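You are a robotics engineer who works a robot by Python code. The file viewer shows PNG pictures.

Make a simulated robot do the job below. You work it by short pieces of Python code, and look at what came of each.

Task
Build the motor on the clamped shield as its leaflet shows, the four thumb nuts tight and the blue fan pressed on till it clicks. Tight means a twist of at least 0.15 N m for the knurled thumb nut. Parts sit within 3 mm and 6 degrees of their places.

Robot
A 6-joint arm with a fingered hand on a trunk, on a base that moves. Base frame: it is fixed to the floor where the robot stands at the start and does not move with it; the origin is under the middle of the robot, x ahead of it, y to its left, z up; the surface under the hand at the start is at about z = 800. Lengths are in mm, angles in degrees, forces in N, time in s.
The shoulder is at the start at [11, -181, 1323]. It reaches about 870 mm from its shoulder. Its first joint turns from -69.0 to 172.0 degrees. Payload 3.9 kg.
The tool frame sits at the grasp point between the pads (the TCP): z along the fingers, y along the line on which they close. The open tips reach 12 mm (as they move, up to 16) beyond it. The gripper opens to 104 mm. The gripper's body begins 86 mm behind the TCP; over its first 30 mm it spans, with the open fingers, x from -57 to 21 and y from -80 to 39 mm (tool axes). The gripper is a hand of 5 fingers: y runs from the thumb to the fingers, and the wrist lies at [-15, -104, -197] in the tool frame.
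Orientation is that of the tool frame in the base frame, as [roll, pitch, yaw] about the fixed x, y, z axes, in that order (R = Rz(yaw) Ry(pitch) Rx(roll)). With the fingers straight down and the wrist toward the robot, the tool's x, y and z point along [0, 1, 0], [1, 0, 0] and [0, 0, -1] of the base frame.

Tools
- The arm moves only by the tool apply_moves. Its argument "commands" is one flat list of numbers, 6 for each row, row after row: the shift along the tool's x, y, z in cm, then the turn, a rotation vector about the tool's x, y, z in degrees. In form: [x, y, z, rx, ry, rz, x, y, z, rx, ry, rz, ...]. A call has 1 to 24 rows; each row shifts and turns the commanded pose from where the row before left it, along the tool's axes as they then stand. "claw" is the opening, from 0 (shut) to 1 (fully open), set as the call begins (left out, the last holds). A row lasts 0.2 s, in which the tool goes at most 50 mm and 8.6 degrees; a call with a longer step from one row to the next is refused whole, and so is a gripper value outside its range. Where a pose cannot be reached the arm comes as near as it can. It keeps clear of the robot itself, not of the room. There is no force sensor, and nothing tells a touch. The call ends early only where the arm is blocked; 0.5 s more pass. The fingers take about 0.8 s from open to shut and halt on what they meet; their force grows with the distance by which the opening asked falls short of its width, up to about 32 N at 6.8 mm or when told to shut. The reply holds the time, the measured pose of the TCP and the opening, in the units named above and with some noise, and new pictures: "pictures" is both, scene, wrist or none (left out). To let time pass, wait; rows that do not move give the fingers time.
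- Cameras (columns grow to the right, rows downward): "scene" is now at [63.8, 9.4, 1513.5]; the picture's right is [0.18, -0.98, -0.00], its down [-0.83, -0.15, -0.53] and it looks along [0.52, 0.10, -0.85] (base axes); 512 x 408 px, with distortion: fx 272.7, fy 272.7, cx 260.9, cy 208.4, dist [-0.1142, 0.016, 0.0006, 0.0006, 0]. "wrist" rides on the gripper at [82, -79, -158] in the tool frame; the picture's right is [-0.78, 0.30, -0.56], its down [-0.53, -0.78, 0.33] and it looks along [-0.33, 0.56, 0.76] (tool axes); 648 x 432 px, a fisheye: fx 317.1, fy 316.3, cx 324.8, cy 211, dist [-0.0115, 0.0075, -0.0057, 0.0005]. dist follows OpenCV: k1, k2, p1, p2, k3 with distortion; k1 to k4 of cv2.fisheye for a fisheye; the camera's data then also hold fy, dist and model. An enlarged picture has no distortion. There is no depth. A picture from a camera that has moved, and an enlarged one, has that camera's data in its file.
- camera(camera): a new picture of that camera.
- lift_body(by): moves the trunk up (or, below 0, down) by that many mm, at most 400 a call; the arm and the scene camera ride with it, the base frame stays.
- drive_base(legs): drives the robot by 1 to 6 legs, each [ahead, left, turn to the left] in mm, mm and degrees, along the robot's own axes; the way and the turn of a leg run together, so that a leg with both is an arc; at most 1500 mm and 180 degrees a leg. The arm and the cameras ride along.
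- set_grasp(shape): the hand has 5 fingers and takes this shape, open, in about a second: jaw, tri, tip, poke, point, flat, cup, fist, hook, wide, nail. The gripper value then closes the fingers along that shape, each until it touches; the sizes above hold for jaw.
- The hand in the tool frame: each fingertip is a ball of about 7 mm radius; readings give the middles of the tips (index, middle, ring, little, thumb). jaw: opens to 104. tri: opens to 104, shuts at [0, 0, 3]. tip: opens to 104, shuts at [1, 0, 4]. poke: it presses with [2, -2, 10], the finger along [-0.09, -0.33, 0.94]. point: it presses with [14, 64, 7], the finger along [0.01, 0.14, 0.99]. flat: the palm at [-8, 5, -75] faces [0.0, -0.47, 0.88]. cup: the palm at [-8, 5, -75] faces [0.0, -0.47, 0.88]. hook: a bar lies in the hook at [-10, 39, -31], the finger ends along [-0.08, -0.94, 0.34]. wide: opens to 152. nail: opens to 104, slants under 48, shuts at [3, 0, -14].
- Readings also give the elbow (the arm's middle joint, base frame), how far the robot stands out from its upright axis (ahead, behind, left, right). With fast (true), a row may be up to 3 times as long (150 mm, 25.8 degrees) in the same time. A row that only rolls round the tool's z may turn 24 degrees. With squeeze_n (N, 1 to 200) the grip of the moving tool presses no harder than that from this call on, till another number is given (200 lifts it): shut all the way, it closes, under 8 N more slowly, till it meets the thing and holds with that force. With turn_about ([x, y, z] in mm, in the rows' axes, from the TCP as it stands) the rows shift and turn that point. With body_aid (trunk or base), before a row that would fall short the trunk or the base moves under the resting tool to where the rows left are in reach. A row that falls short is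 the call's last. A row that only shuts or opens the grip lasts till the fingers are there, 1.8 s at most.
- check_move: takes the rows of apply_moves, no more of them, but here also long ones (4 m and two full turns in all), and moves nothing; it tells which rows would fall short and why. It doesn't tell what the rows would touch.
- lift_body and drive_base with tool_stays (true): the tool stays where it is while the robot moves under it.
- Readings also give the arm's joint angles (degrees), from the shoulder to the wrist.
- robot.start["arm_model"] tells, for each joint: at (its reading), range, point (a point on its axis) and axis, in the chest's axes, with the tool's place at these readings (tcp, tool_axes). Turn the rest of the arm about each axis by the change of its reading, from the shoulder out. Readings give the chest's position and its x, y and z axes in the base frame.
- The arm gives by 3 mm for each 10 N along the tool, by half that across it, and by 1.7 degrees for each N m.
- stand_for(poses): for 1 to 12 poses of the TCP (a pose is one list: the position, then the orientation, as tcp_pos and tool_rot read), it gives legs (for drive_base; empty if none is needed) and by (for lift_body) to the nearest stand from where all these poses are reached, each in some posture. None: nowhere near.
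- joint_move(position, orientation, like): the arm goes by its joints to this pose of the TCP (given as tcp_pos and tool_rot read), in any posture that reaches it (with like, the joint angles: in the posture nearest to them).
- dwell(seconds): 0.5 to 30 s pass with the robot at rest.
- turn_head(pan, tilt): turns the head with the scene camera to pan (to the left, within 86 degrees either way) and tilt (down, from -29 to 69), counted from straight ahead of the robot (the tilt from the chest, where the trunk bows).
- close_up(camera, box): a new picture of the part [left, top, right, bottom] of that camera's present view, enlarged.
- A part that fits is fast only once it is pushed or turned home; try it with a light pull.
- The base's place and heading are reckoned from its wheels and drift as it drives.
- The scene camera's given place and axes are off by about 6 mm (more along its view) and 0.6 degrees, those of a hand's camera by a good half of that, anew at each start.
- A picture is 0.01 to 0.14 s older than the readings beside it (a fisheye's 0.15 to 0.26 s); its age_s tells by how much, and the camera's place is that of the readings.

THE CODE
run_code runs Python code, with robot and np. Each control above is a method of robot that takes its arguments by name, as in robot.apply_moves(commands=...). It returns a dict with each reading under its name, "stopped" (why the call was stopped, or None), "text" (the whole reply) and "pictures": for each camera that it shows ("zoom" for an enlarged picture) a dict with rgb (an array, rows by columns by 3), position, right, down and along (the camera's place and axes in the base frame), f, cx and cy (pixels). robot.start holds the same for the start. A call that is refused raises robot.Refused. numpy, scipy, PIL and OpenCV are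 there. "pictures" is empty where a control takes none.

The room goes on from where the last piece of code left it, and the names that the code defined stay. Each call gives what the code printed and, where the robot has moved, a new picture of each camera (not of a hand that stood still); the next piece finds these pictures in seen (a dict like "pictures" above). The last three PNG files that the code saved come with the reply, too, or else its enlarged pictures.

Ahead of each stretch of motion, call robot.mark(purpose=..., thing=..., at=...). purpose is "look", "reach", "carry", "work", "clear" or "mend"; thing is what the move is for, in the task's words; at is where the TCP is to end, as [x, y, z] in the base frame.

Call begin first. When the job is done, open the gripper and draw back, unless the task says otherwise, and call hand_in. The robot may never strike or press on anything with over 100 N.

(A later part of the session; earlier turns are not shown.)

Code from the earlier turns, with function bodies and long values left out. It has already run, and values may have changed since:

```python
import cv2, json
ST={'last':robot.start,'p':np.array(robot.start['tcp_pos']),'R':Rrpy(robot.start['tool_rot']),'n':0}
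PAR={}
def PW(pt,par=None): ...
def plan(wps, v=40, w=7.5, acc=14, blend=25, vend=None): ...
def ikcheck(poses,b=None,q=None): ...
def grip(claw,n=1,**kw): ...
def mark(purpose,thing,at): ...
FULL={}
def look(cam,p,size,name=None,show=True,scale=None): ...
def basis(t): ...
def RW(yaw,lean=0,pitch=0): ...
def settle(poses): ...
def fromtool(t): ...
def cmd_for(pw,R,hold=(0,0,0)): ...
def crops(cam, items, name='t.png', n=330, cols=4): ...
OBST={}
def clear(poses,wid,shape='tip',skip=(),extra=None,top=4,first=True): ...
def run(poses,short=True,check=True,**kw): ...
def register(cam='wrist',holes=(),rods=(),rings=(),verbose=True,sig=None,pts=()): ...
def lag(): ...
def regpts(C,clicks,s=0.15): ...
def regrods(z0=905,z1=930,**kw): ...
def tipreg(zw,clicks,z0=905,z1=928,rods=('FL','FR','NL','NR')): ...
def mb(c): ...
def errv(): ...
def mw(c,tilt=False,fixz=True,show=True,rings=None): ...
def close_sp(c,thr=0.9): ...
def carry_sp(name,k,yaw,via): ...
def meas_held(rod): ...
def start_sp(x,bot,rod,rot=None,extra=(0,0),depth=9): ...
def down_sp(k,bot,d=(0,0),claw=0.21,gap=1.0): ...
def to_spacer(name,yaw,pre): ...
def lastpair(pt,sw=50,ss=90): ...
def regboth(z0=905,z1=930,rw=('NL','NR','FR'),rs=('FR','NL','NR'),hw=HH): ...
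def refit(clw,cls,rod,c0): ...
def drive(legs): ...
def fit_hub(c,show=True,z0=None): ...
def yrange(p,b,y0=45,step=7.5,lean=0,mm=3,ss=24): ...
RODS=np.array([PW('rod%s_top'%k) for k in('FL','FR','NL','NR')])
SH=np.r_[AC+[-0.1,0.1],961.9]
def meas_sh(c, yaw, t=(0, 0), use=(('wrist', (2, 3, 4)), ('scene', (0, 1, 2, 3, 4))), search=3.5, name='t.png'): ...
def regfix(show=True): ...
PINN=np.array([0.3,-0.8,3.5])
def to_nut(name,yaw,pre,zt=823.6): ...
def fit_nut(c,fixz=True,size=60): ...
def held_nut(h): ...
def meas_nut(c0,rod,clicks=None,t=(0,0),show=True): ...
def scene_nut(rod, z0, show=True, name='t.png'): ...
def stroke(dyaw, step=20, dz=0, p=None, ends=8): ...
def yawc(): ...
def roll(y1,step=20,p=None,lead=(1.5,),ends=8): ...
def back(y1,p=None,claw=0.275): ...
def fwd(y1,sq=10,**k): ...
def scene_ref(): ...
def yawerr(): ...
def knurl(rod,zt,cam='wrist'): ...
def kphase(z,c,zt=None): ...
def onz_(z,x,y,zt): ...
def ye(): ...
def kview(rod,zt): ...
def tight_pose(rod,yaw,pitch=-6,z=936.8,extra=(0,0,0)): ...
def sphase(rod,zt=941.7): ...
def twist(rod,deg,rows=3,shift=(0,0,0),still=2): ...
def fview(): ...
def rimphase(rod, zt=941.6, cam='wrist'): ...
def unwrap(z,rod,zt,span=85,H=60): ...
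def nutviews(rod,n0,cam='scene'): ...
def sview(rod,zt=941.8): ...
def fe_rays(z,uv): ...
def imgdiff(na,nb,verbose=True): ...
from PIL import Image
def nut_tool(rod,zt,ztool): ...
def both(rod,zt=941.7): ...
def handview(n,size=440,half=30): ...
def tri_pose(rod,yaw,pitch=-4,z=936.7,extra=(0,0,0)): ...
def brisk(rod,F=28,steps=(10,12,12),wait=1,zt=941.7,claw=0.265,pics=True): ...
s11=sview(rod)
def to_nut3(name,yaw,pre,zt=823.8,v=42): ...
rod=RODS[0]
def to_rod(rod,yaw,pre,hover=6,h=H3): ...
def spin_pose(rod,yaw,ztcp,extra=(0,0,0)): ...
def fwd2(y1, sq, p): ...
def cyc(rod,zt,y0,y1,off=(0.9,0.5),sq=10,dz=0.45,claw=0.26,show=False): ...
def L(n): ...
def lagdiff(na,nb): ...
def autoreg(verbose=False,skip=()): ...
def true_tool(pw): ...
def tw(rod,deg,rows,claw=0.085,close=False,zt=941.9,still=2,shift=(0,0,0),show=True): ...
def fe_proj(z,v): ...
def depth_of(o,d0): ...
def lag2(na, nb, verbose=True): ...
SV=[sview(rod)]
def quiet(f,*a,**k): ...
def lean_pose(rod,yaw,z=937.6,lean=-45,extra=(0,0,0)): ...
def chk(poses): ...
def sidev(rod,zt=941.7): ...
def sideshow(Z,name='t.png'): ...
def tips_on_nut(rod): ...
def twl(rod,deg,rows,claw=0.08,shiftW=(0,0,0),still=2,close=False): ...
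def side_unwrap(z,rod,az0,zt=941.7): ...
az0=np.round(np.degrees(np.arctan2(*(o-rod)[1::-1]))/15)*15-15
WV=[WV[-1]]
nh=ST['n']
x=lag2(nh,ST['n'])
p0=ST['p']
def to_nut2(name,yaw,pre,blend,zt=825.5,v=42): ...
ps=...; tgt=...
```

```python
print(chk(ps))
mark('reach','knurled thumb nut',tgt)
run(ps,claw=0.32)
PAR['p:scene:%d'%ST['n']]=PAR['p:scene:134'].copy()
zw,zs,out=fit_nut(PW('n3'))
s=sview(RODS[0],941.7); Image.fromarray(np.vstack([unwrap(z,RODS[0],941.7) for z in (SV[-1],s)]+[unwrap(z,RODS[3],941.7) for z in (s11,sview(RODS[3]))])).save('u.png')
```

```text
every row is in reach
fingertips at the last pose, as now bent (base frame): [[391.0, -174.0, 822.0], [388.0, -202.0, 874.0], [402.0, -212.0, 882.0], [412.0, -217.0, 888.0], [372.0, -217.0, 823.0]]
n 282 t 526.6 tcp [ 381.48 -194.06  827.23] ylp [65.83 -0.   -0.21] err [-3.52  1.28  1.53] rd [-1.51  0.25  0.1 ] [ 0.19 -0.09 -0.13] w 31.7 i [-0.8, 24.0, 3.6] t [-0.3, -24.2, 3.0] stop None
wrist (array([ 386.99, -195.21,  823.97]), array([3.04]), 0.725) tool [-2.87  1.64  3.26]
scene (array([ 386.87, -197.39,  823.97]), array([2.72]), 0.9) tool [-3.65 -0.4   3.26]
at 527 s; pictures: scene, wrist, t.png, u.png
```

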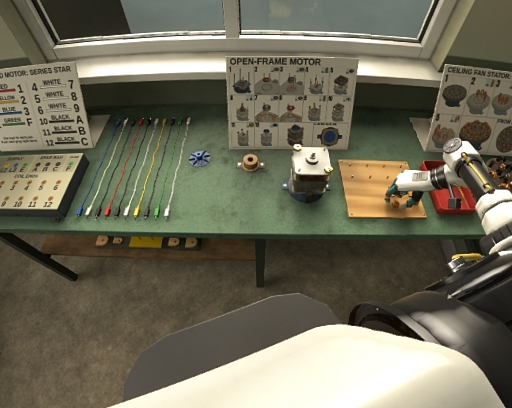

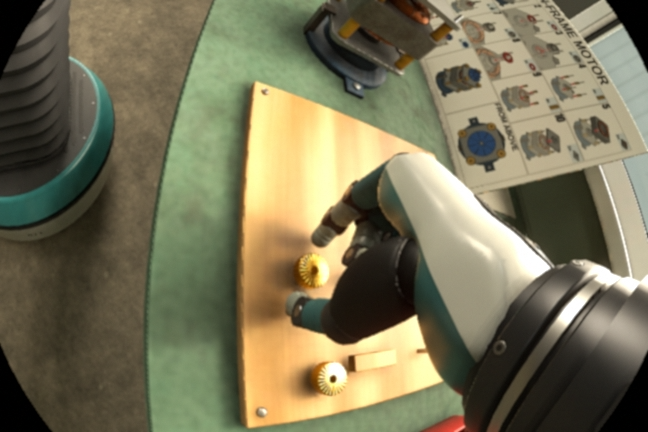

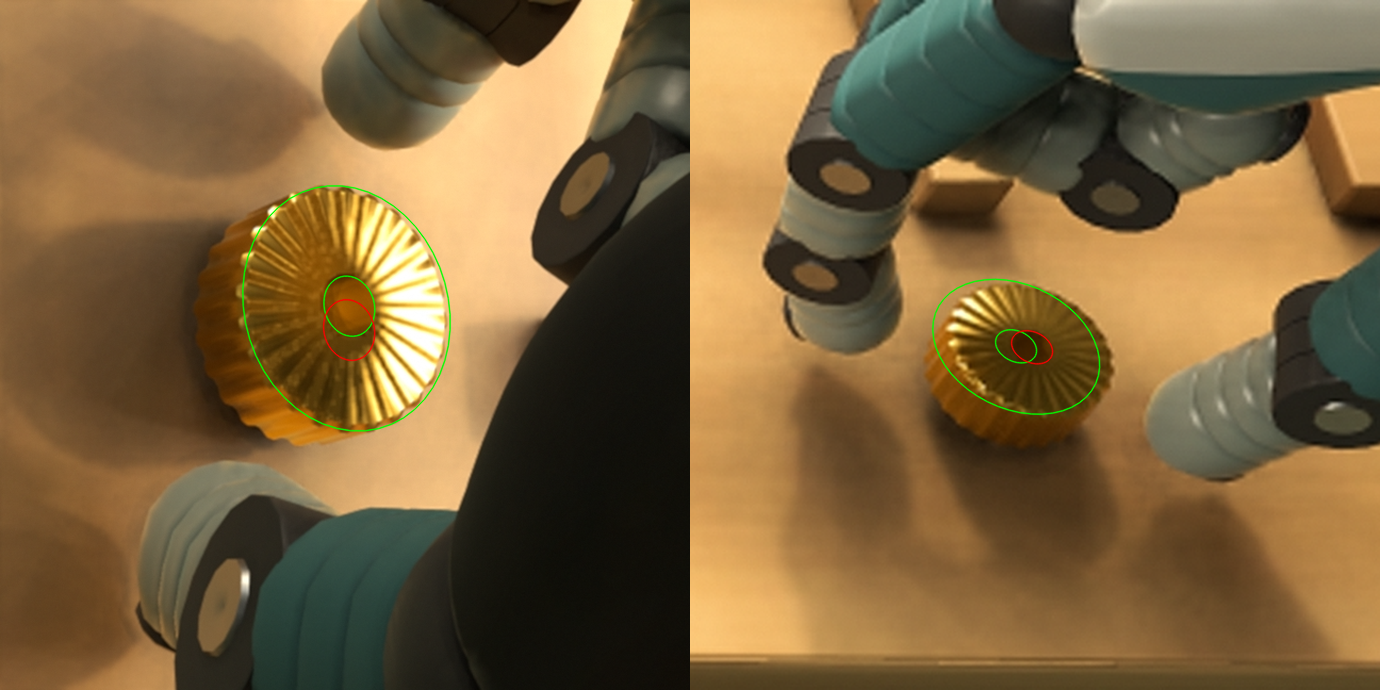

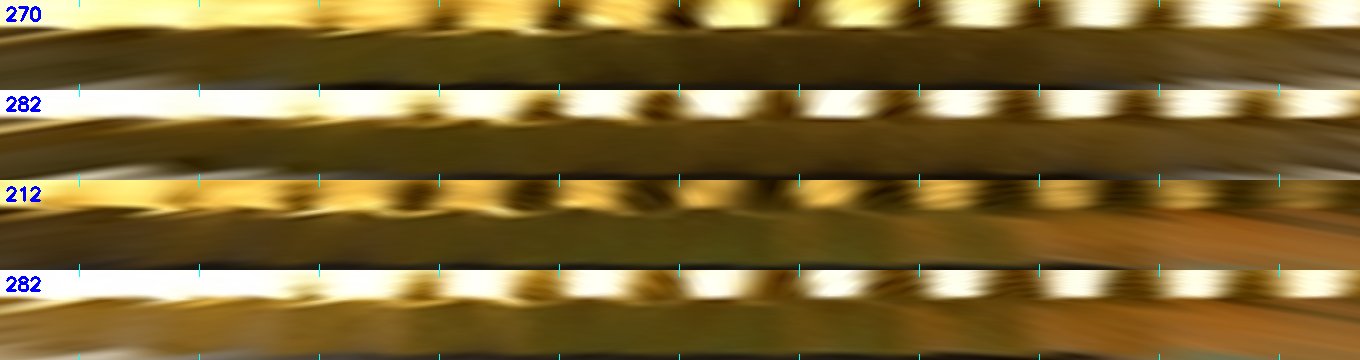

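```python
C=crops('wrist',[('n3',9),('n4',9),('bscrew1',9),('bscrew2',9),('screwR',10)],'c.png')
```

```text
at 527 s; pictures: c.png
```

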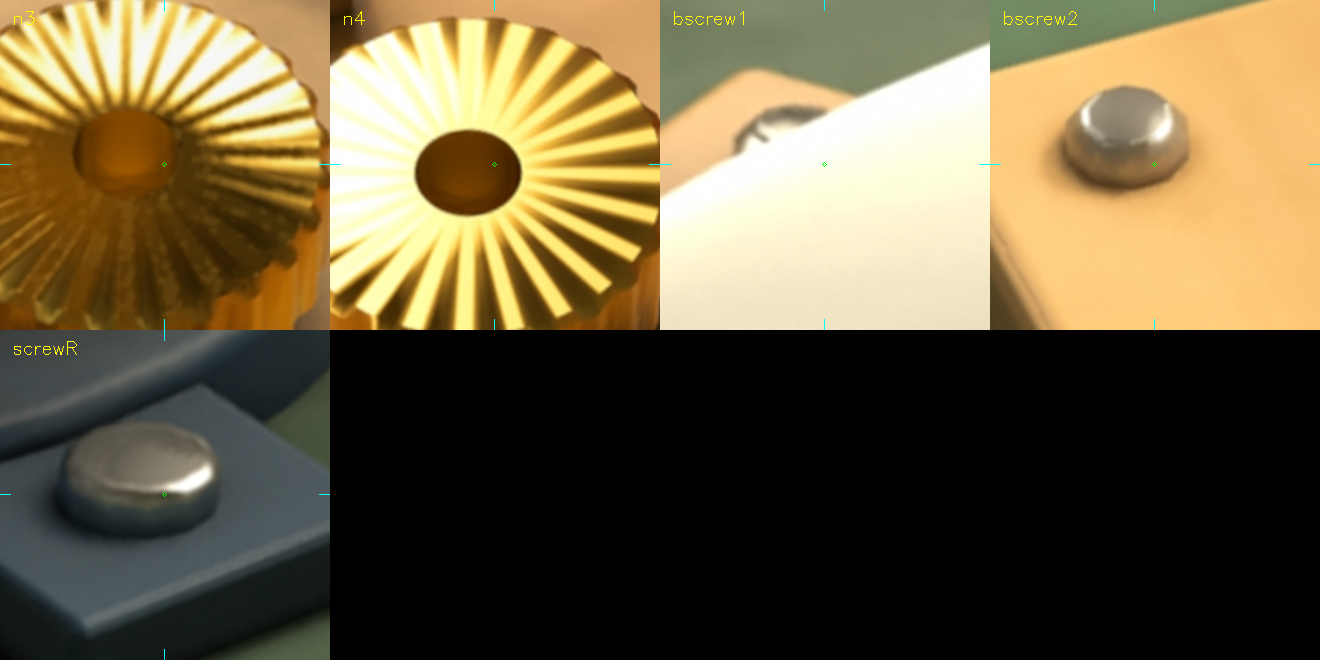

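```python
d=register('wrist',pts=regpts(C,[(126,152),(468,172)])+regpts(C,[(1126,116),(141,457)],0.3),sig=[1.5,1.5,1.5,.2,.2,.2])
q=true_tool(PW('n3')); print(q)
sh=q-np.array([0.2,-0.5,-0.7]); print(sh)
assert np.abs(sh).max()<4.5
p=ST['p']+ST['R']@sh
run([(p,ST['R'])],claw=0.32)
grip(0,n=1,squeeze_n=8); grip(0,n=1)
PAR['p:scene:%d'%ST['n']]=PAR['p:scene:134'].copy()
zw,zs,out=fit_nut(PW('n3'))
```

```text
reg wrist [ 1.07 -1.85 -1.76 -0.1  -0.04  0.13] res [-0.12 -0.03  0.15  0.01  0.12  0.62 -0.16 -0.28]
[-1.89  0.8   1.5 ]
[-2.09  1.3   2.2 ]
n 283 t 527.2 tcp [ 383.6  -193.5   824.22] ylp [65.95  0.01 -0.14] err [-3.85  1.51  0.72] rd [-4.05  1.61  0.6 ] [ 0.13 -0.05 -0.01] w 31.7 i [-0.8, 24.0, 3.6] t [-0.3, -24.2, 3.0] stop None
n 284 t 528.4 tcp [ 383.24 -193.79  823.75] ylp [65.92  0.03 -0.12] err [-4.21  1.22  0.25] rd [-4.35  1.31  0.1 ] [ 0.12 -0.02 -0.04] w 17.5 i [-0.2, 13.5, 3.4] t [-0.3, -17.6, 3.6] stop None
n 285 t 529.1 tcp [ 383.27 -193.58  823.88] ylp [65.92  0.02 -0.13] err [-4.18  1.43  0.37] rd [-4.35  1.51  0.2 ] [ 0.12 -0.03 -0.04] w 16.8 i [-0.2, 13.5, 3.4] t [-0.3, -17.6, 3.6] stop None
wrist (array([ 387.58, -196.03,  823.97]), array([2.87]), 0.825) tool [-2.31 -0.03 -0.1 ]
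scene (array([ 388.23, -197.43,  823.97]), array([2.74]), 1.0) tool [-3.47 -1.04 -0.1 ]
at 529 s; pictures: scene, wrist, t.png
```

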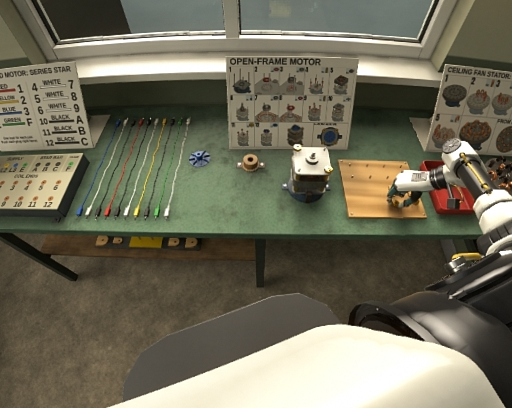

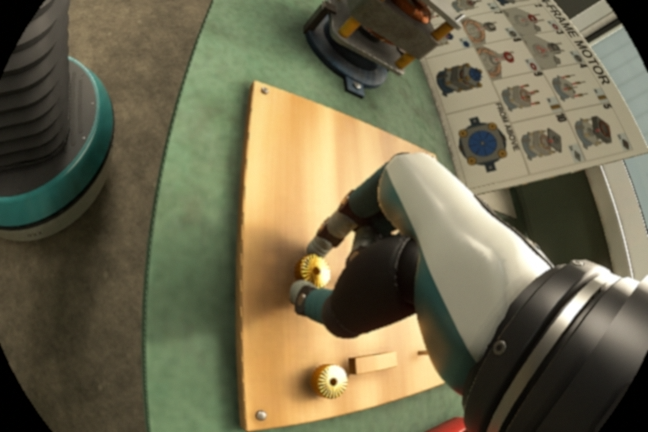

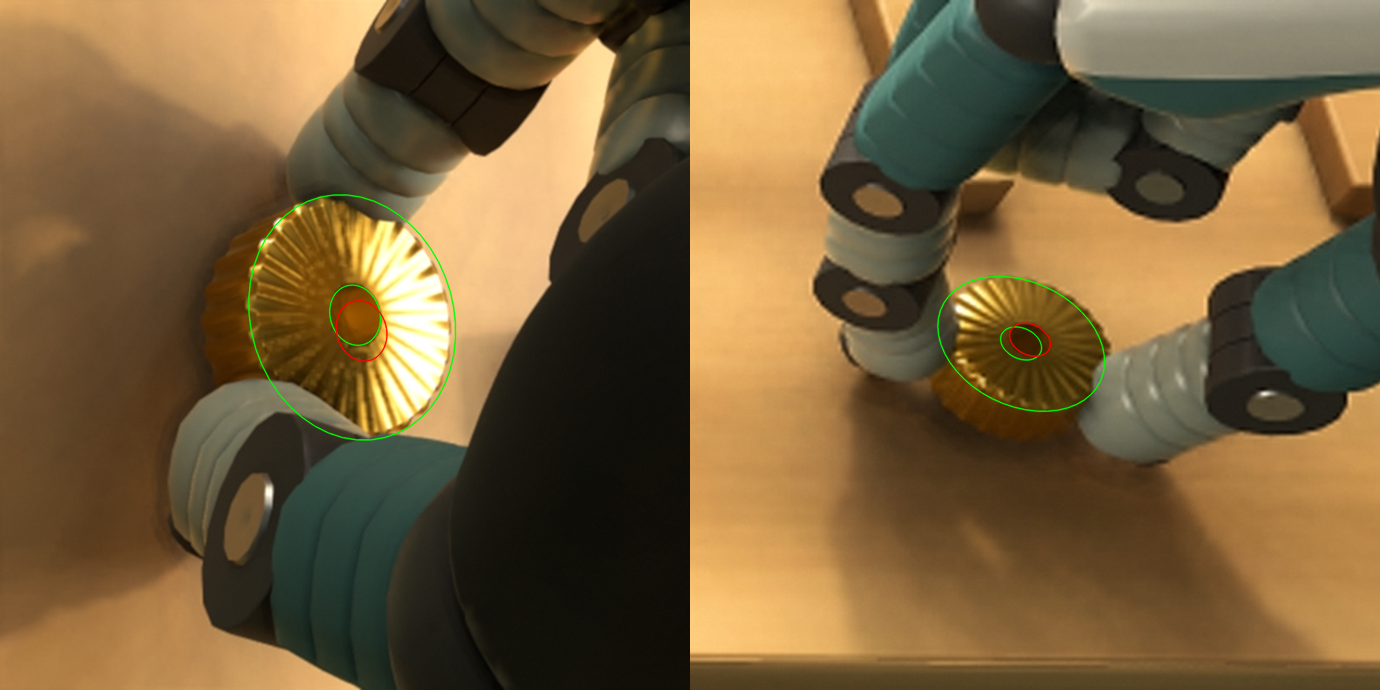

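```python
a,b=[FULL[('wrist',n)]['rgb'][245:300,285:345].astype(np.float32).mean(2) for n in (284,285)]
print(cv2.phaseCorrelate(a,b))
rod=RODS[1]; del OBST['n3']
H3=np.array([-1.8,-0.5,-0.8])
def to_rod2(rod,yaw,pre,hover=3.5,h=H3):
    R=RW(yaw); tgt=cmd_for(np.r_[rod[:2],rod[2]+hover+12.3],R,h)+[1.0,0,0]
    ps=settle(plan(pre+[(tgt+[0,0,34],R),(tgt,R)],v=44,acc=9,vend=6,blend=[25]+[45]*(len(pre)-1)+[24,0]))
    print(ikcheck(ps),len(ps)); clear(ps,18,'tip',first=False,skip=('board',),extra=held_nut(h),top=6); return tgt,ps
p0=ST['p']
tgt,ps=to_rod2(rod,100,[(p0+[0,0,50],RW(68)),(cmd_for([450,-85,975],RW(84)),RW(84))])
print(chk(ps))
for y in (105,100,60,0,-60,-100,-115): print(y,ikcheck([spin_pose(rod,yy,942.8) for yy in np.linspace(100,y,12)],q=ikcheck(ps)['q']))
```

```text
((0.7912228214052668, -0.3466197277034695), 0.8043253951602511)
{'margin': np.float64(7.7), 'sing': 36, 'err': np.float64(0.0), 'dq': np.float64(8.0), 'q': array([  47.,   32.,    0.,   52.,   60., -104.,  -88.])} 16
clear [('rodFR', (3.5, 'held', 0.97)), ('topplate', (13.8, 'held', 0.97)), ('hub', (19.1, 'index', 0.97)), ('shaft', (20.9, 'index', 0.98)), ('n4', (35.1, 'thumb', 0.0)), ('nutFL', (40.0, 'index', 0.98))]
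every row is in reach
fingertips at the last pose, as now bent (base frame): [[490.0, 50.0, 950.0], [501.0, 35.0, 1010.0], [518.0, 35.0, 1018.0], [530.0, 36.0, 1023.0], [496.0, 20.0, 951.0]]
105 {'margin': np.float64(10.5), 'sing': 29, 'err': np.float64(0.0), 'dq': np.float64(3.3), 'q': array([  52.,   30.,    0.,   42.,   55., -105.,  -98.])}
100 {'margin': np.float64(12.3), 'sing': 38, 'err': np.float64(0.0), 'dq': np.float64(3.3), 'q': array([  47.,   31.,    0.,   49.,   59., -103.,  -91.])}
60 {'margin': np.float64(12.3), 'sing': 38, 'err': np.float64(0.0), 'dq': np.float64(4.8), 'q': array([ 25.,  38.,   0.,  81.,  61., -80., -42.])}
0 {'margin': np.float64(12.3), 'sing': 38, 'err': np.float64(0.0), 'dq': np.float64(11.7), 'q': array([ 16.,  26.,   0.,  95.,  12., -76.,  23.])}
-60 {'margin': np.float64(12.3), 'sing': 38, 'err': np.float64(0.0), 'dq': np.float64(18.3), 'q': array([ 30.,  11.,   0.,  75., -27., -96.,  73.])}
-100 {'margin': np.float64(6.2), 'sing': 38, 'err': np.float64(0.0), 'dq': np.float64(22.7), 'q': array([  45.,    9.,    0.,   49.,  -28., -109.,  109.])}
-115 {'margin': np.float64(4.2), 'sing': 38, 'err': np.float64(0.0), 'dq': np.float64(24.3), 'q': array([  53.,    9.,    0.,   35.,  -24., -111.,  125.])}
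at 529 s; pictures: scene, wrist
```

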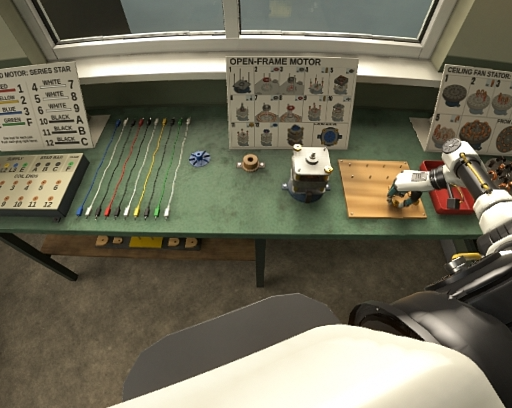

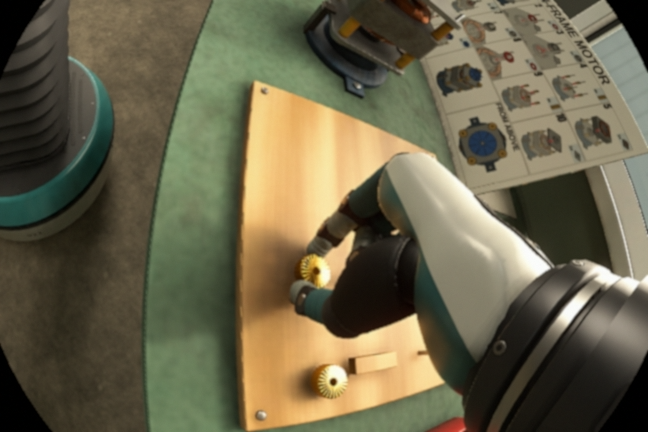

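```python
mark('carry','knurled thumb nut',tgt)
n0=ST['n']; run(ps[:2],claw=0,squeeze_n=8)
ims=[cv2.resize(np.ascontiguousarray(FULL[('wrist',n)]['rgb'][225:315,270:360]),(540,540),interpolation=cv2.INTER_CUBIC) for n in (n0,ST['n'])]
for im in ims: cv2.line(im,(264,0),(264,540),(0,255,255),1); cv2.line(im,(0,270),(540,270),(0,255,255),1)
Image.fromarray(np.hstack(ims)).save('t.png')
```

```text
n 286 t 530.0 tcp [ 383.28 -193.2   849.95] ylp [66.55  0.04 -0.2 ] err [-4.18  1.81  0.39] rd [-3.25  0.9   0.44] [ 0.2  -0.04 -0.45] w 16.8 i [-0.2, 13.5, 3.4] t [-0.3, -17.6, 3.6] stop None
at 530 s; pictures: scene, wrist, t.png
```

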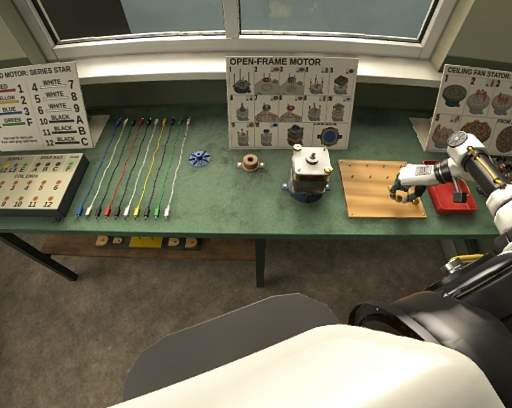

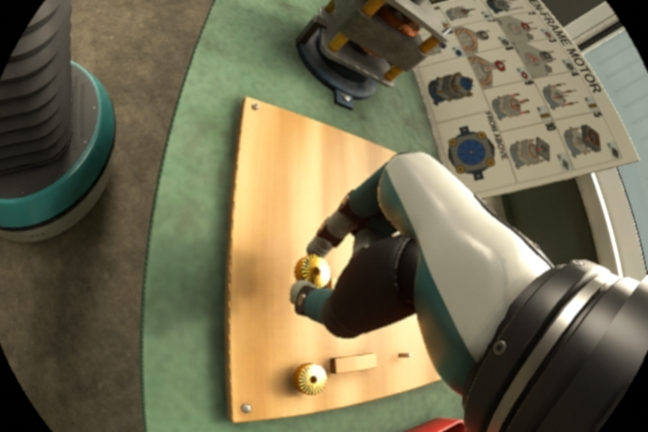

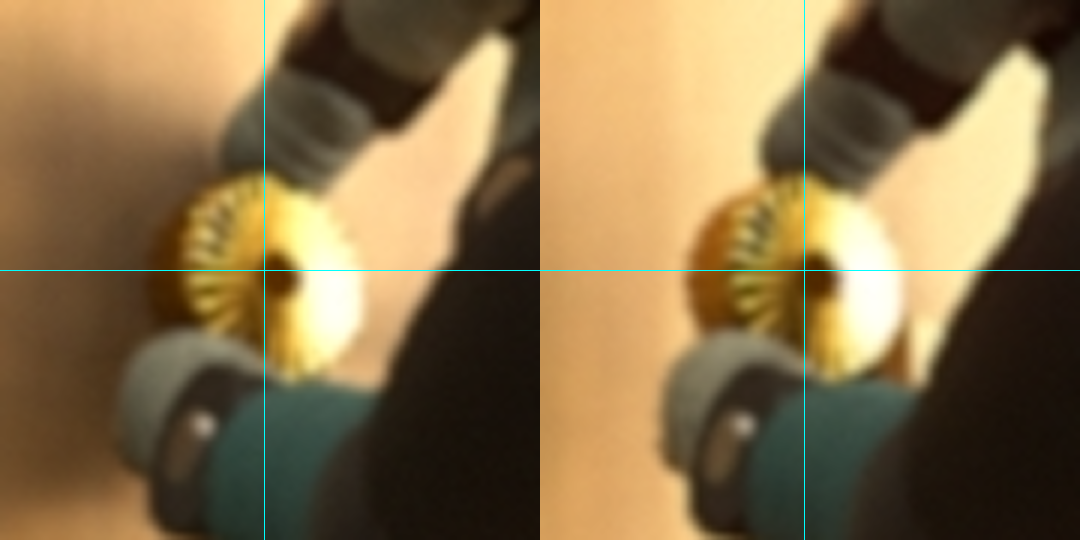

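```python
run(ps[2:],claw=0,squeeze_n=8)
PAR['p:scene:%d'%ST['n']]=PAR['p:scene:216'].copy()
LM=[(np.r_[RODS[0][:2],941.7],9),(RODS[2],7),(SH,9),(np.r_[RODS[3][:2],941.7],9),('screwR',10)]
C=crops('wrist',LM,'c.png')
C2=crops('scene',[(RODS[2],7),(SH,9),(np.r_[RODS[3][:2],941.7],9),(rod-[0,0,10.6],9)],'c2.png')
```

```text
n 287 t 533.8 tcp [491.94  37.66 954.07] ylp [99.71  0.03 -0.13] err [-2.7   0.82 -0.74] rd [-1.84  0.26 -1.4 ] [ 0.12  0.05 -0.25] w 16.6 i [-0.2, 13.5, 3.4] t [-0.3, -17.6, 3.6] stop None
at 534 s; pictures: scene, wrist, c.png, c2.png
```

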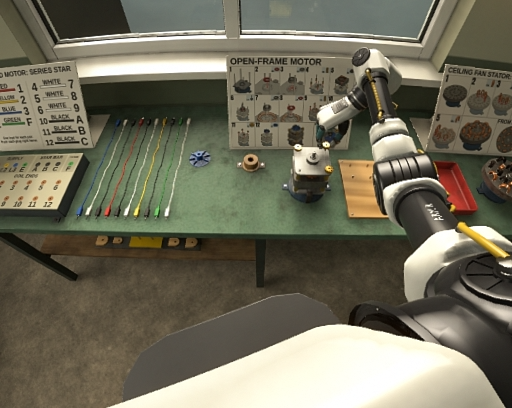

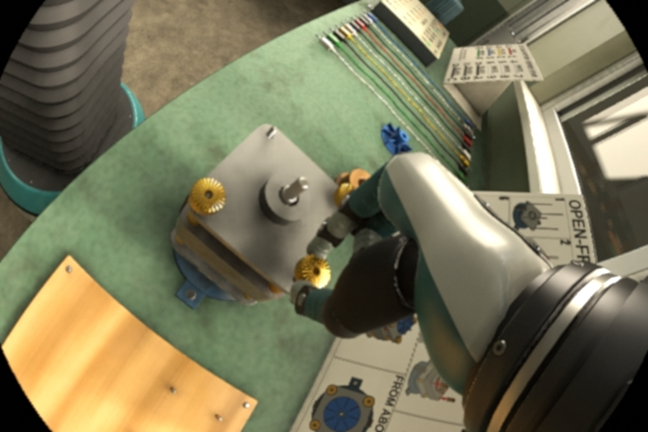

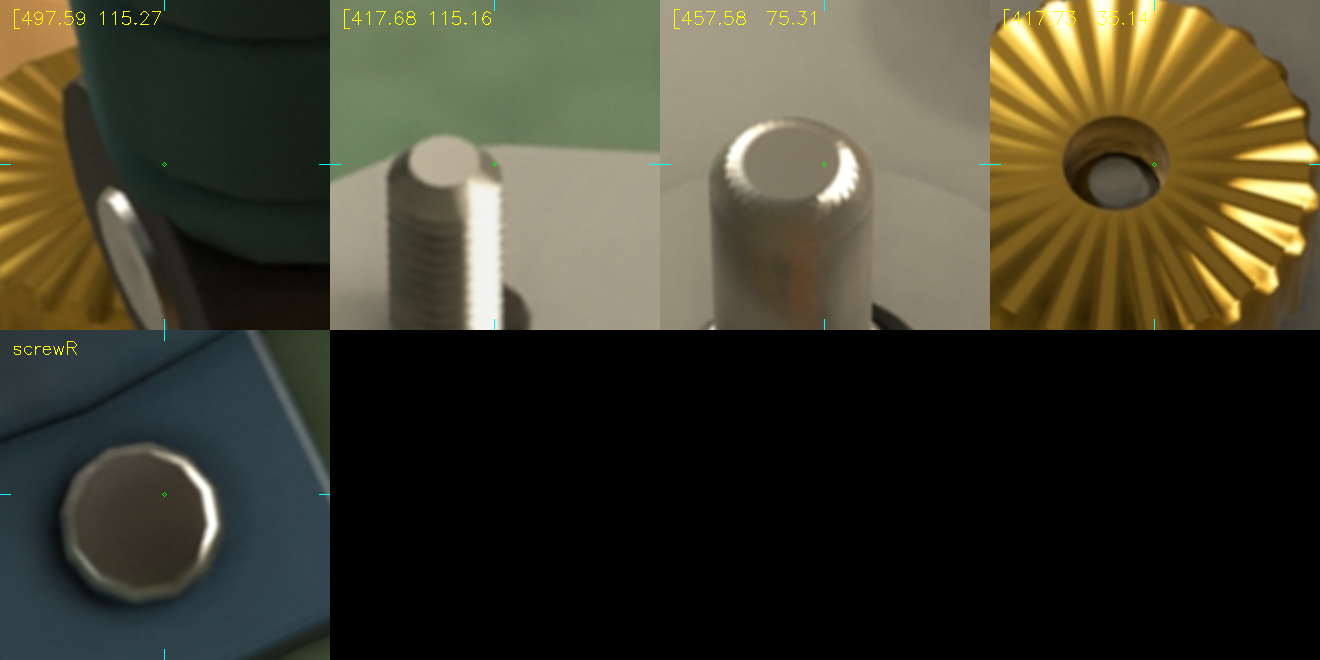

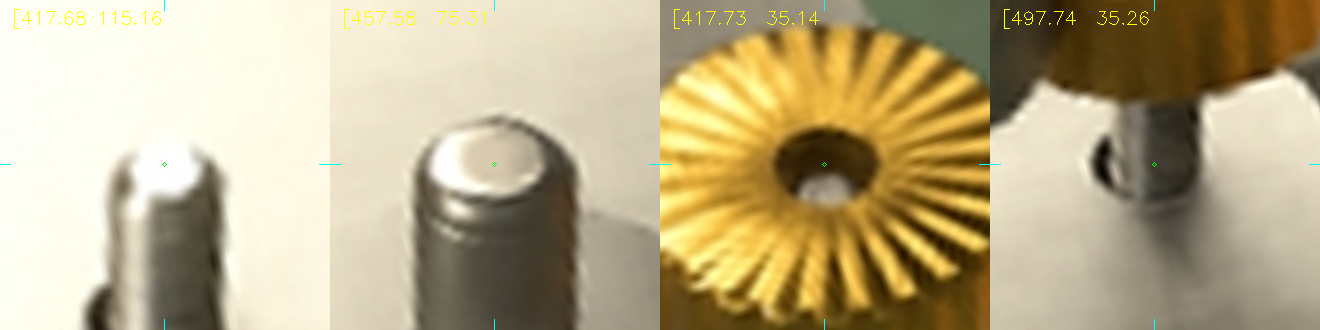

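```python
register('wrist',pts=regpts(C,[(444,161),(791,162),(1115,163),(141,522)]),sig=[1.5,1.5,1.5,.15,.15,.15])
register('scene',pts=regpts(C2,[(166,169),(495,160),(826,166)]))
x,bot=meas_nut(fromtool(H3)+[1.5,-1,0],rod)
ax=basis(x[3:5])[:,2]; print('axis',ax,'true tool',true_tool(x[:3]))
```

```text
reg wrist [ 2.04  0.76 -1.31  0.17 -0.03 -0.03] res [ 0.46 -0.62 -1.4   0.86  0.2  -0.13  0.24  0.04]
reg scene [ 0.03 -0.1  -0.03 -0.01  0.01 -0.01] res [ 0.21 -0.88 -0.2   2.06  0.04 -0.23]
   wrist (array([497.61,  36.24, 954.86]), array([2.84]), 0.8083333333333333)
   scene (array([495.87,  36.33, 954.86]), array([2.67]), 0.9833333333333333)
hole [497.41  36.23 954.07] [0.58, 0.58] fit [497.4   36.23 954.07   0.95  -5.47] [120, 61] 0.48 tool [-3.37 -0.61 -0.01] foot-rod [0.83 1.17 2.22]
axis [-0.1  -0.02  1.  ] true tool [-1.23 -1.01 -1.32]
at 534 s; pictures: t.png
```

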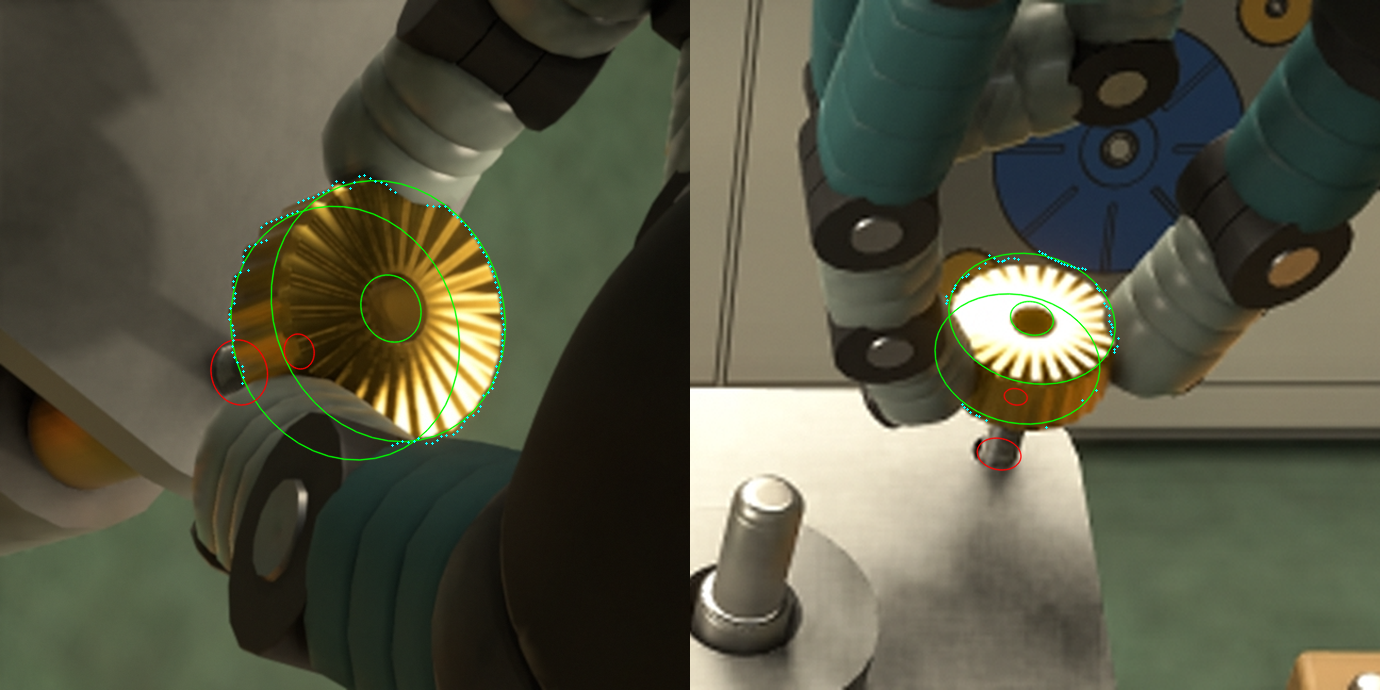

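```python
p1=ST['p']+[0.2,-1.0,-0.8]; p2=ST['p']+[0.2,-1.0,-9.6]
run(settle(plan([(p1,ST['R']),(p2,ST['R'])],v=3,acc=1.3,blend=0)),claw=0,squeeze_n=8)
print(ST['last']['fingertips'])
zt=scene_nut(rod,945)
```

```text
n 288 t 535.2 tcp [494.38  36.89 944.77] ylp [99.57 -0.06 -0.18] err [-0.46  1.04 -0.43] rd [-0.44 -0.94 -0.2 ] [ 0.19 -0.03 -0.39] w 18.3 i [1.0, 14.9, 3.5] t [0.4, -16.1, 1.7] stop None
[[1.0, 14.9, 3.5], [-8.3, -2.8, -59.5], [-24.5, -3.7, -66.2], [-36.3, -5.2, -69.7], [0.4, -16.1, 1.7]]
nut top z 945.08 side 0.15 r 2.68 q 1.00
at 535 s; pictures: scene, wrist, t.png
```

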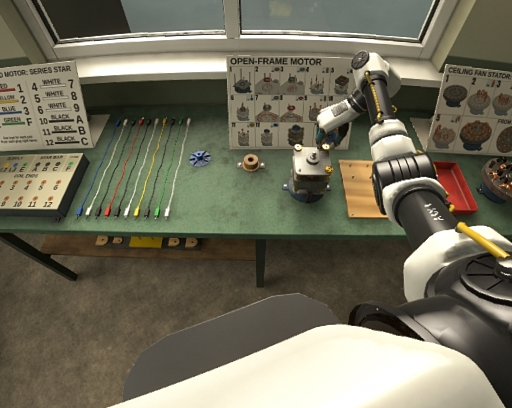

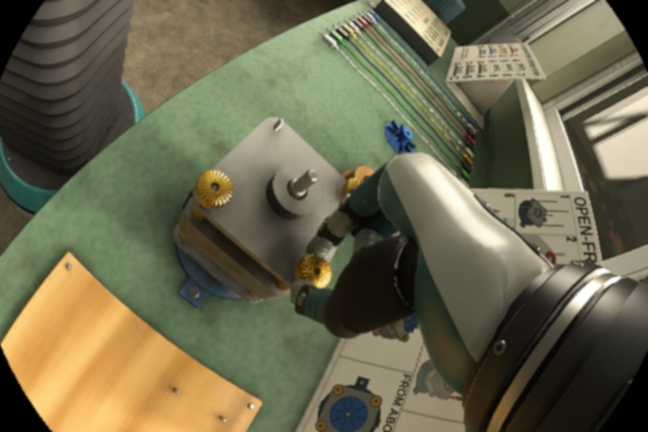

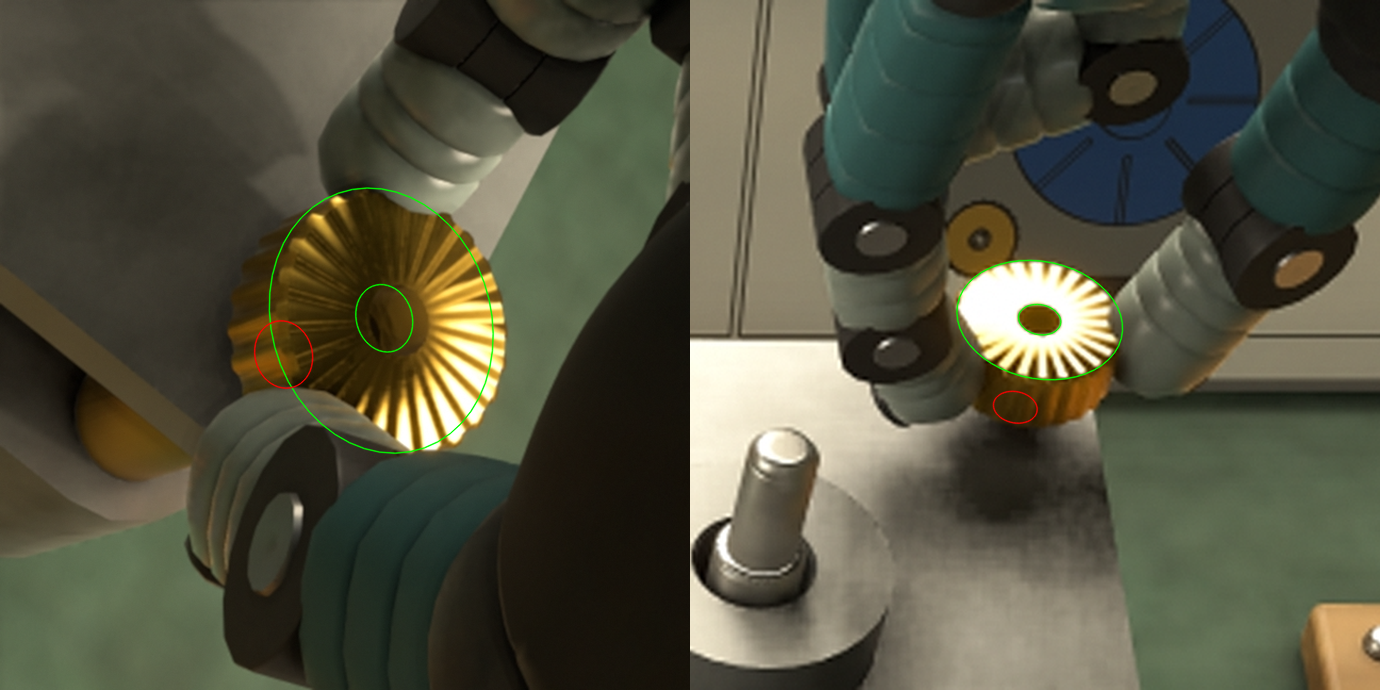

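```python
OFF=(0.8,-0.7)
p,R=spin_pose(rod,103,943.3,extra=(*OFF,0)); print(p-ST['p'])
sv=(ST['p'],ST['R']); ST['p'],ST['R']=p,R; st=roll(-97); print(ikcheck(st)); clear(st,28,'tip',skip=('rodFR',),top=5); ST['p'],ST['R']=sv
mark('work','knurled thumb nut',p)
run(plan([(p,R)],v=10,w=4),claw=0.25)
def fwd3(y1,p,claw=0.125,sq=11):
    rows=[(ST['p'],ST['R'])]+roll(y1,p=p,lead=(3,)); return run(rows,claw=claw,squeeze_n=sq)
def cyc(rod,zt,y0,y1,off,dz=0.44,claw=0.26,show=False,zmin=941.6):
    pz=spin_pose(rod,y0,max(zt-2.0,zmin),extra=(off[0],off[1],0))[0]
    fwd3(y1,pz)
    if ST['last']['gripper_width']<12: grip(claw); raise Exception('grip slipped')
    pz=spin_pose(rod,y0,max(zt-dz-2.0,zmin),extra=(off[0],off[1],0))[0]
    back(y0,p=pz,claw=claw)
    return scene_nut(rod,zt-dz,show=show)
zt=cyc(rod,945.0,103,-97,OFF,show=True)
```

```text
[ 1.46  0.12 -1.7 ]
{'margin': np.float64(6.9), 'sing': 35, 'err': np.float64(0.0), 'dq': np.float64(22.1), 'q': array([  44.,    9.,    0.,   51.,  -29., -108.,  106.])}
clear [('topplate', (3.3, 'index', 0.31)), ('hub', (6.7, 'thumb', 0.69)), ('shaft', (8.9, 'thumb', 0.69)), ('nutFL', (30.1, 'thumb', 0.85)), ('nutNR', (30.2, 'thumb', 0.46))]
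n 289 t 536.7 tcp [495.85  37.08 943.14] ylp [102.71   0.02  -0.17] err [-0.45  1.12 -0.36] rd [-1.9   1.04 -0.5 ] [ 0.16  0.06 -0.25] w 25.4 i [-0.1, 20.1, 4.4] t [0.2, -20.1, 2.9] stop None
n 290 t 540.6 tcp [496.16  35.38 943.96] ylp [-97.43   0.63   0.06] err [-0.14 -0.58  0.76] rd [ 0.8  -0.16  0.2 ] [-0.02 -0.63 -0.43] w 16.7 i [0.8, 15.5, 3.7] t [2.6, -16.6, 2.5] stop None
n 291 t 543.7 tcp [493.7   36.49 942.86] ylp [102.64   0.13  -0.3 ] err [-2.6   0.53  0.1 ] rd [-1.7  -0.96  0.14] [ 0.26  0.19 -0.35] w 26.1 i [-0.3, 21.0, 4.2] t [1.5, -21.0, 2.7] stop None
nut top z 944.54 side -0.03 r 2.68 q 1.00
at 544 s; pictures: scene, wrist, t.png
```

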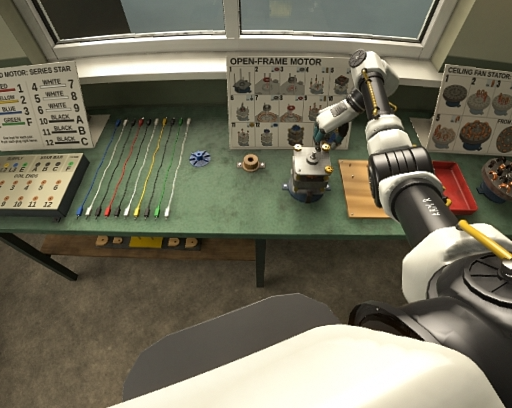

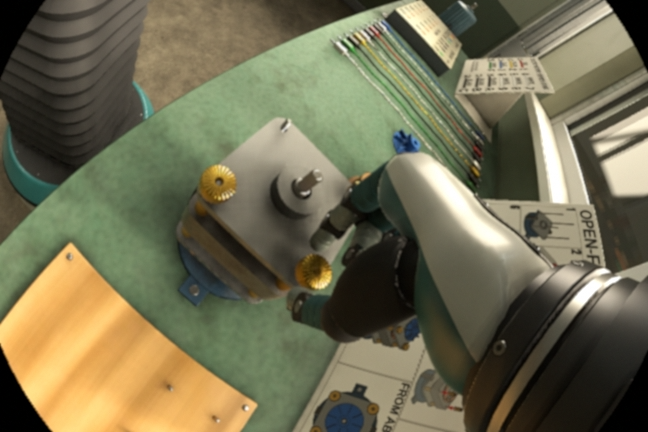

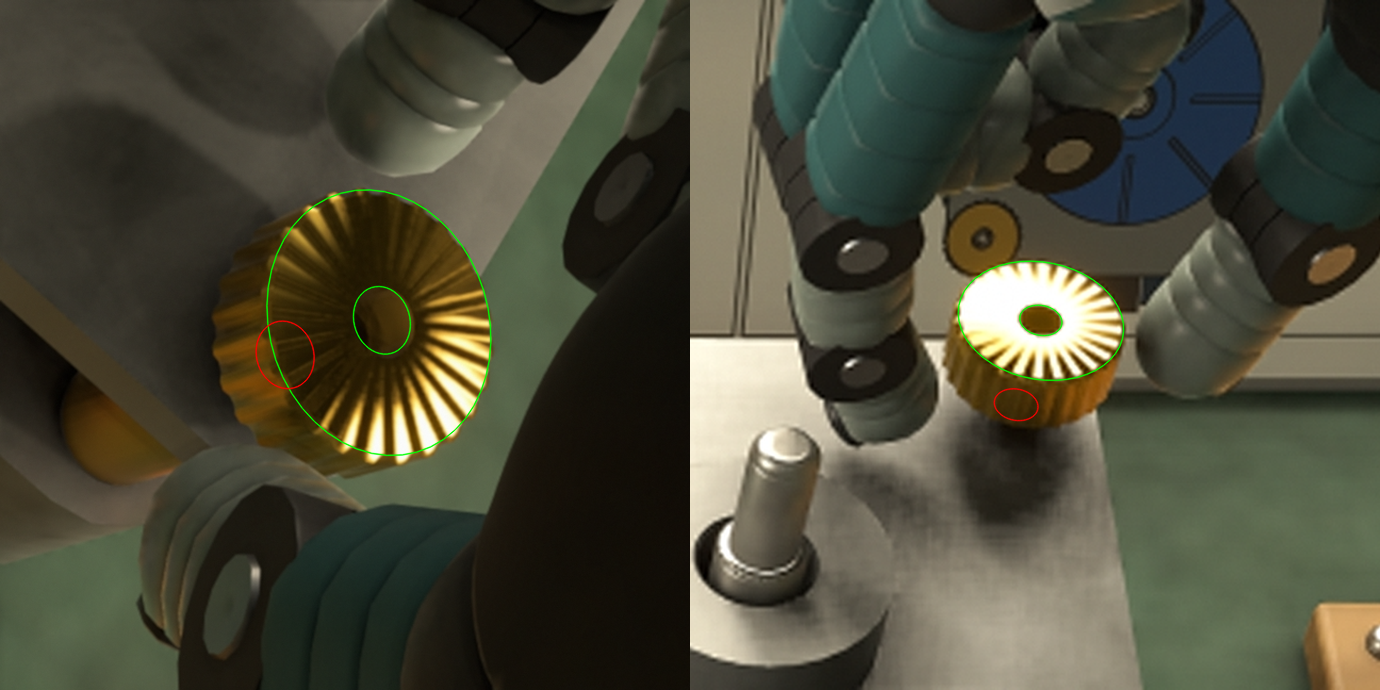

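```python
OFF=(1.4,-0.5)
for i in range(6):
    zt=cyc(rod,zt,103,-97,OFF,show=i==5)
    if zt<942.1: break
print(i)
```

```text
n 292 t 547.6 tcp [495.48  37.13 942.74] ylp [-97.25   0.44  -0.17] err [-1.42  0.97 -0.01] rd [-0.3  -0.76 -0.14] [-0.22 -0.42 -0.25] w 17.9 i [1.3, 13.7, 3.5] t [2.2, -17.1, 2.7] stop None
n 293 t 550.6 tcp [495.37  37.6  940.8 ] ylp [102.87  -0.1   -0.24] err [-1.53  1.44 -1.5 ] rd [-2.9  -0.16 -0.7 ] [ 0.25 -0.04 -0.13] w 29.0 i [-0.1, 21.1, 4.0] t [-0.4, -21.2, 2.5] stop None
nut top z 944.21 side 0.01 r 2.66 q 1.00
n 294 t 554.6 tcp [496.72  37.17 942.56] ylp [-97.09   0.69   0.29] err [-0.18  1.01  0.15] rd [-1.   -0.26 -0.01] [ 0.21 -0.72 -0.08] w 21.0 i [-0.5, 15.5, 2.7] t [2.2, -15.6, 2.1] stop None
n 295 t 557.7 tcp [495.59  36.93 942.39] ylp [102.67  -0.07  -0.11] err [-1.31  0.77  0.42] rd [-0.7   0.44  0.53] [ 0.12 -0.05 -0.32] w 25.0 i [0.9, 19.2, 4.0] t [2.0, -21.1, 2.9] stop None
nut top z 943.66 side -0.03 r 2.70 q 1.00
n 296 t 561.5 tcp [496.04  36.61 942.43] ylp [-97.3    0.57  -0.  ] err [-0.86  0.45  0.57] rd [-0.9  -0.16  1.24] [-0.07 -0.56 -0.29] w 18.1 i [0.9, 14.9, 4.7] t [1.5, -16.4, 3.2] stop None
n 297 t 564.8 tcp [494.47  35.12 942.35] ylp [102.84   0.01  -0.17] err [-2.43 -1.04  0.55] rd [-3.2   0.14 -0.4 ] [ 0.16  0.04 -0.16] w 26.8 i [0.0, 21.3, 3.5] t [0.5, -21.2, 2.8] stop None
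nut top z 943.26 side 0.09 r 2.70 q 1.00
n 298 t 568.4 tcp [496.41  37.08 941.45] ylp [-97.38   0.19   0.01] err [-0.49  0.92 -0.35] rd [-1.   -0.96  0.1 ] [-0.02 -0.19 -0.37] w 16.8 i [0.3, 15.8, 4.0] t [2.3, -15.9, 2.8] stop None
n 299 t 571.5 tcp [495.38  35.8  941.53] ylp [102.92   0.29  -0.45] err [-1.52 -0.36 -0.27] rd [-1.5  -0.26  0.4 ] [ 0.37  0.39 -0.07] w 28.4 i [-0.4, 21.3, 3.7] t [0.6, -20.8, 3.0] stop None
nut top z 942.79 side 0.06 r 2.71 q 0.99
n 300 t 575.5 tcp [496.69  38.   941.03] ylp [-97.52   0.62  -0.05] err [-0.21  1.84 -0.77] rd [-0.6   0.44 -0.  ] [-0.13 -0.61 -0.52] w 21.2 i [0.3, 15.0, 3.9] t [2.3, -16.3, 4.2] stop None
n 301 t 579.5 tcp [494.74  35.63 942.06] ylp [102.8   0.1   0.1] err [-2.16 -0.53  0.26] rd [-1.8   0.34 -0.  ] [-0.12  0.08 -0.2 ] w 30.1 i [1.1, 20.4, 4.0] t [0.7, -21.1, 3.1] stop None
nut top z 942.34 side 0.13 r 2.69 q 0.87
n 302 t 583.5 tcp [496.27  36.72 942.58] ylp [-97.19   0.73  -0.13] err [-0.63  0.56  0.78] rd [ 0.2  -1.26  0.7 ] [-0.21 -0.71 -0.18] w 19.3 i [1.0, 15.1, 2.9] t [0.7, -16.3, 2.6] stop None
n 303 t 587.3 tcp [495.61  36.07 941.93] ylp [102.8    0.09   0.2 ] err [-1.29 -0.09  0.13] rd [-2.5   1.34 -0.6 ] [-0.21  0.05 -0.19] w 28.0 i [1.1, 19.7, 4.0] t [0.9, -20.6, 2.9] stop None
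nut top z 941.85 side 0.12 r 2.72 q 0.80
5
at 587 s; pictures: scene, wrist, t.png
```

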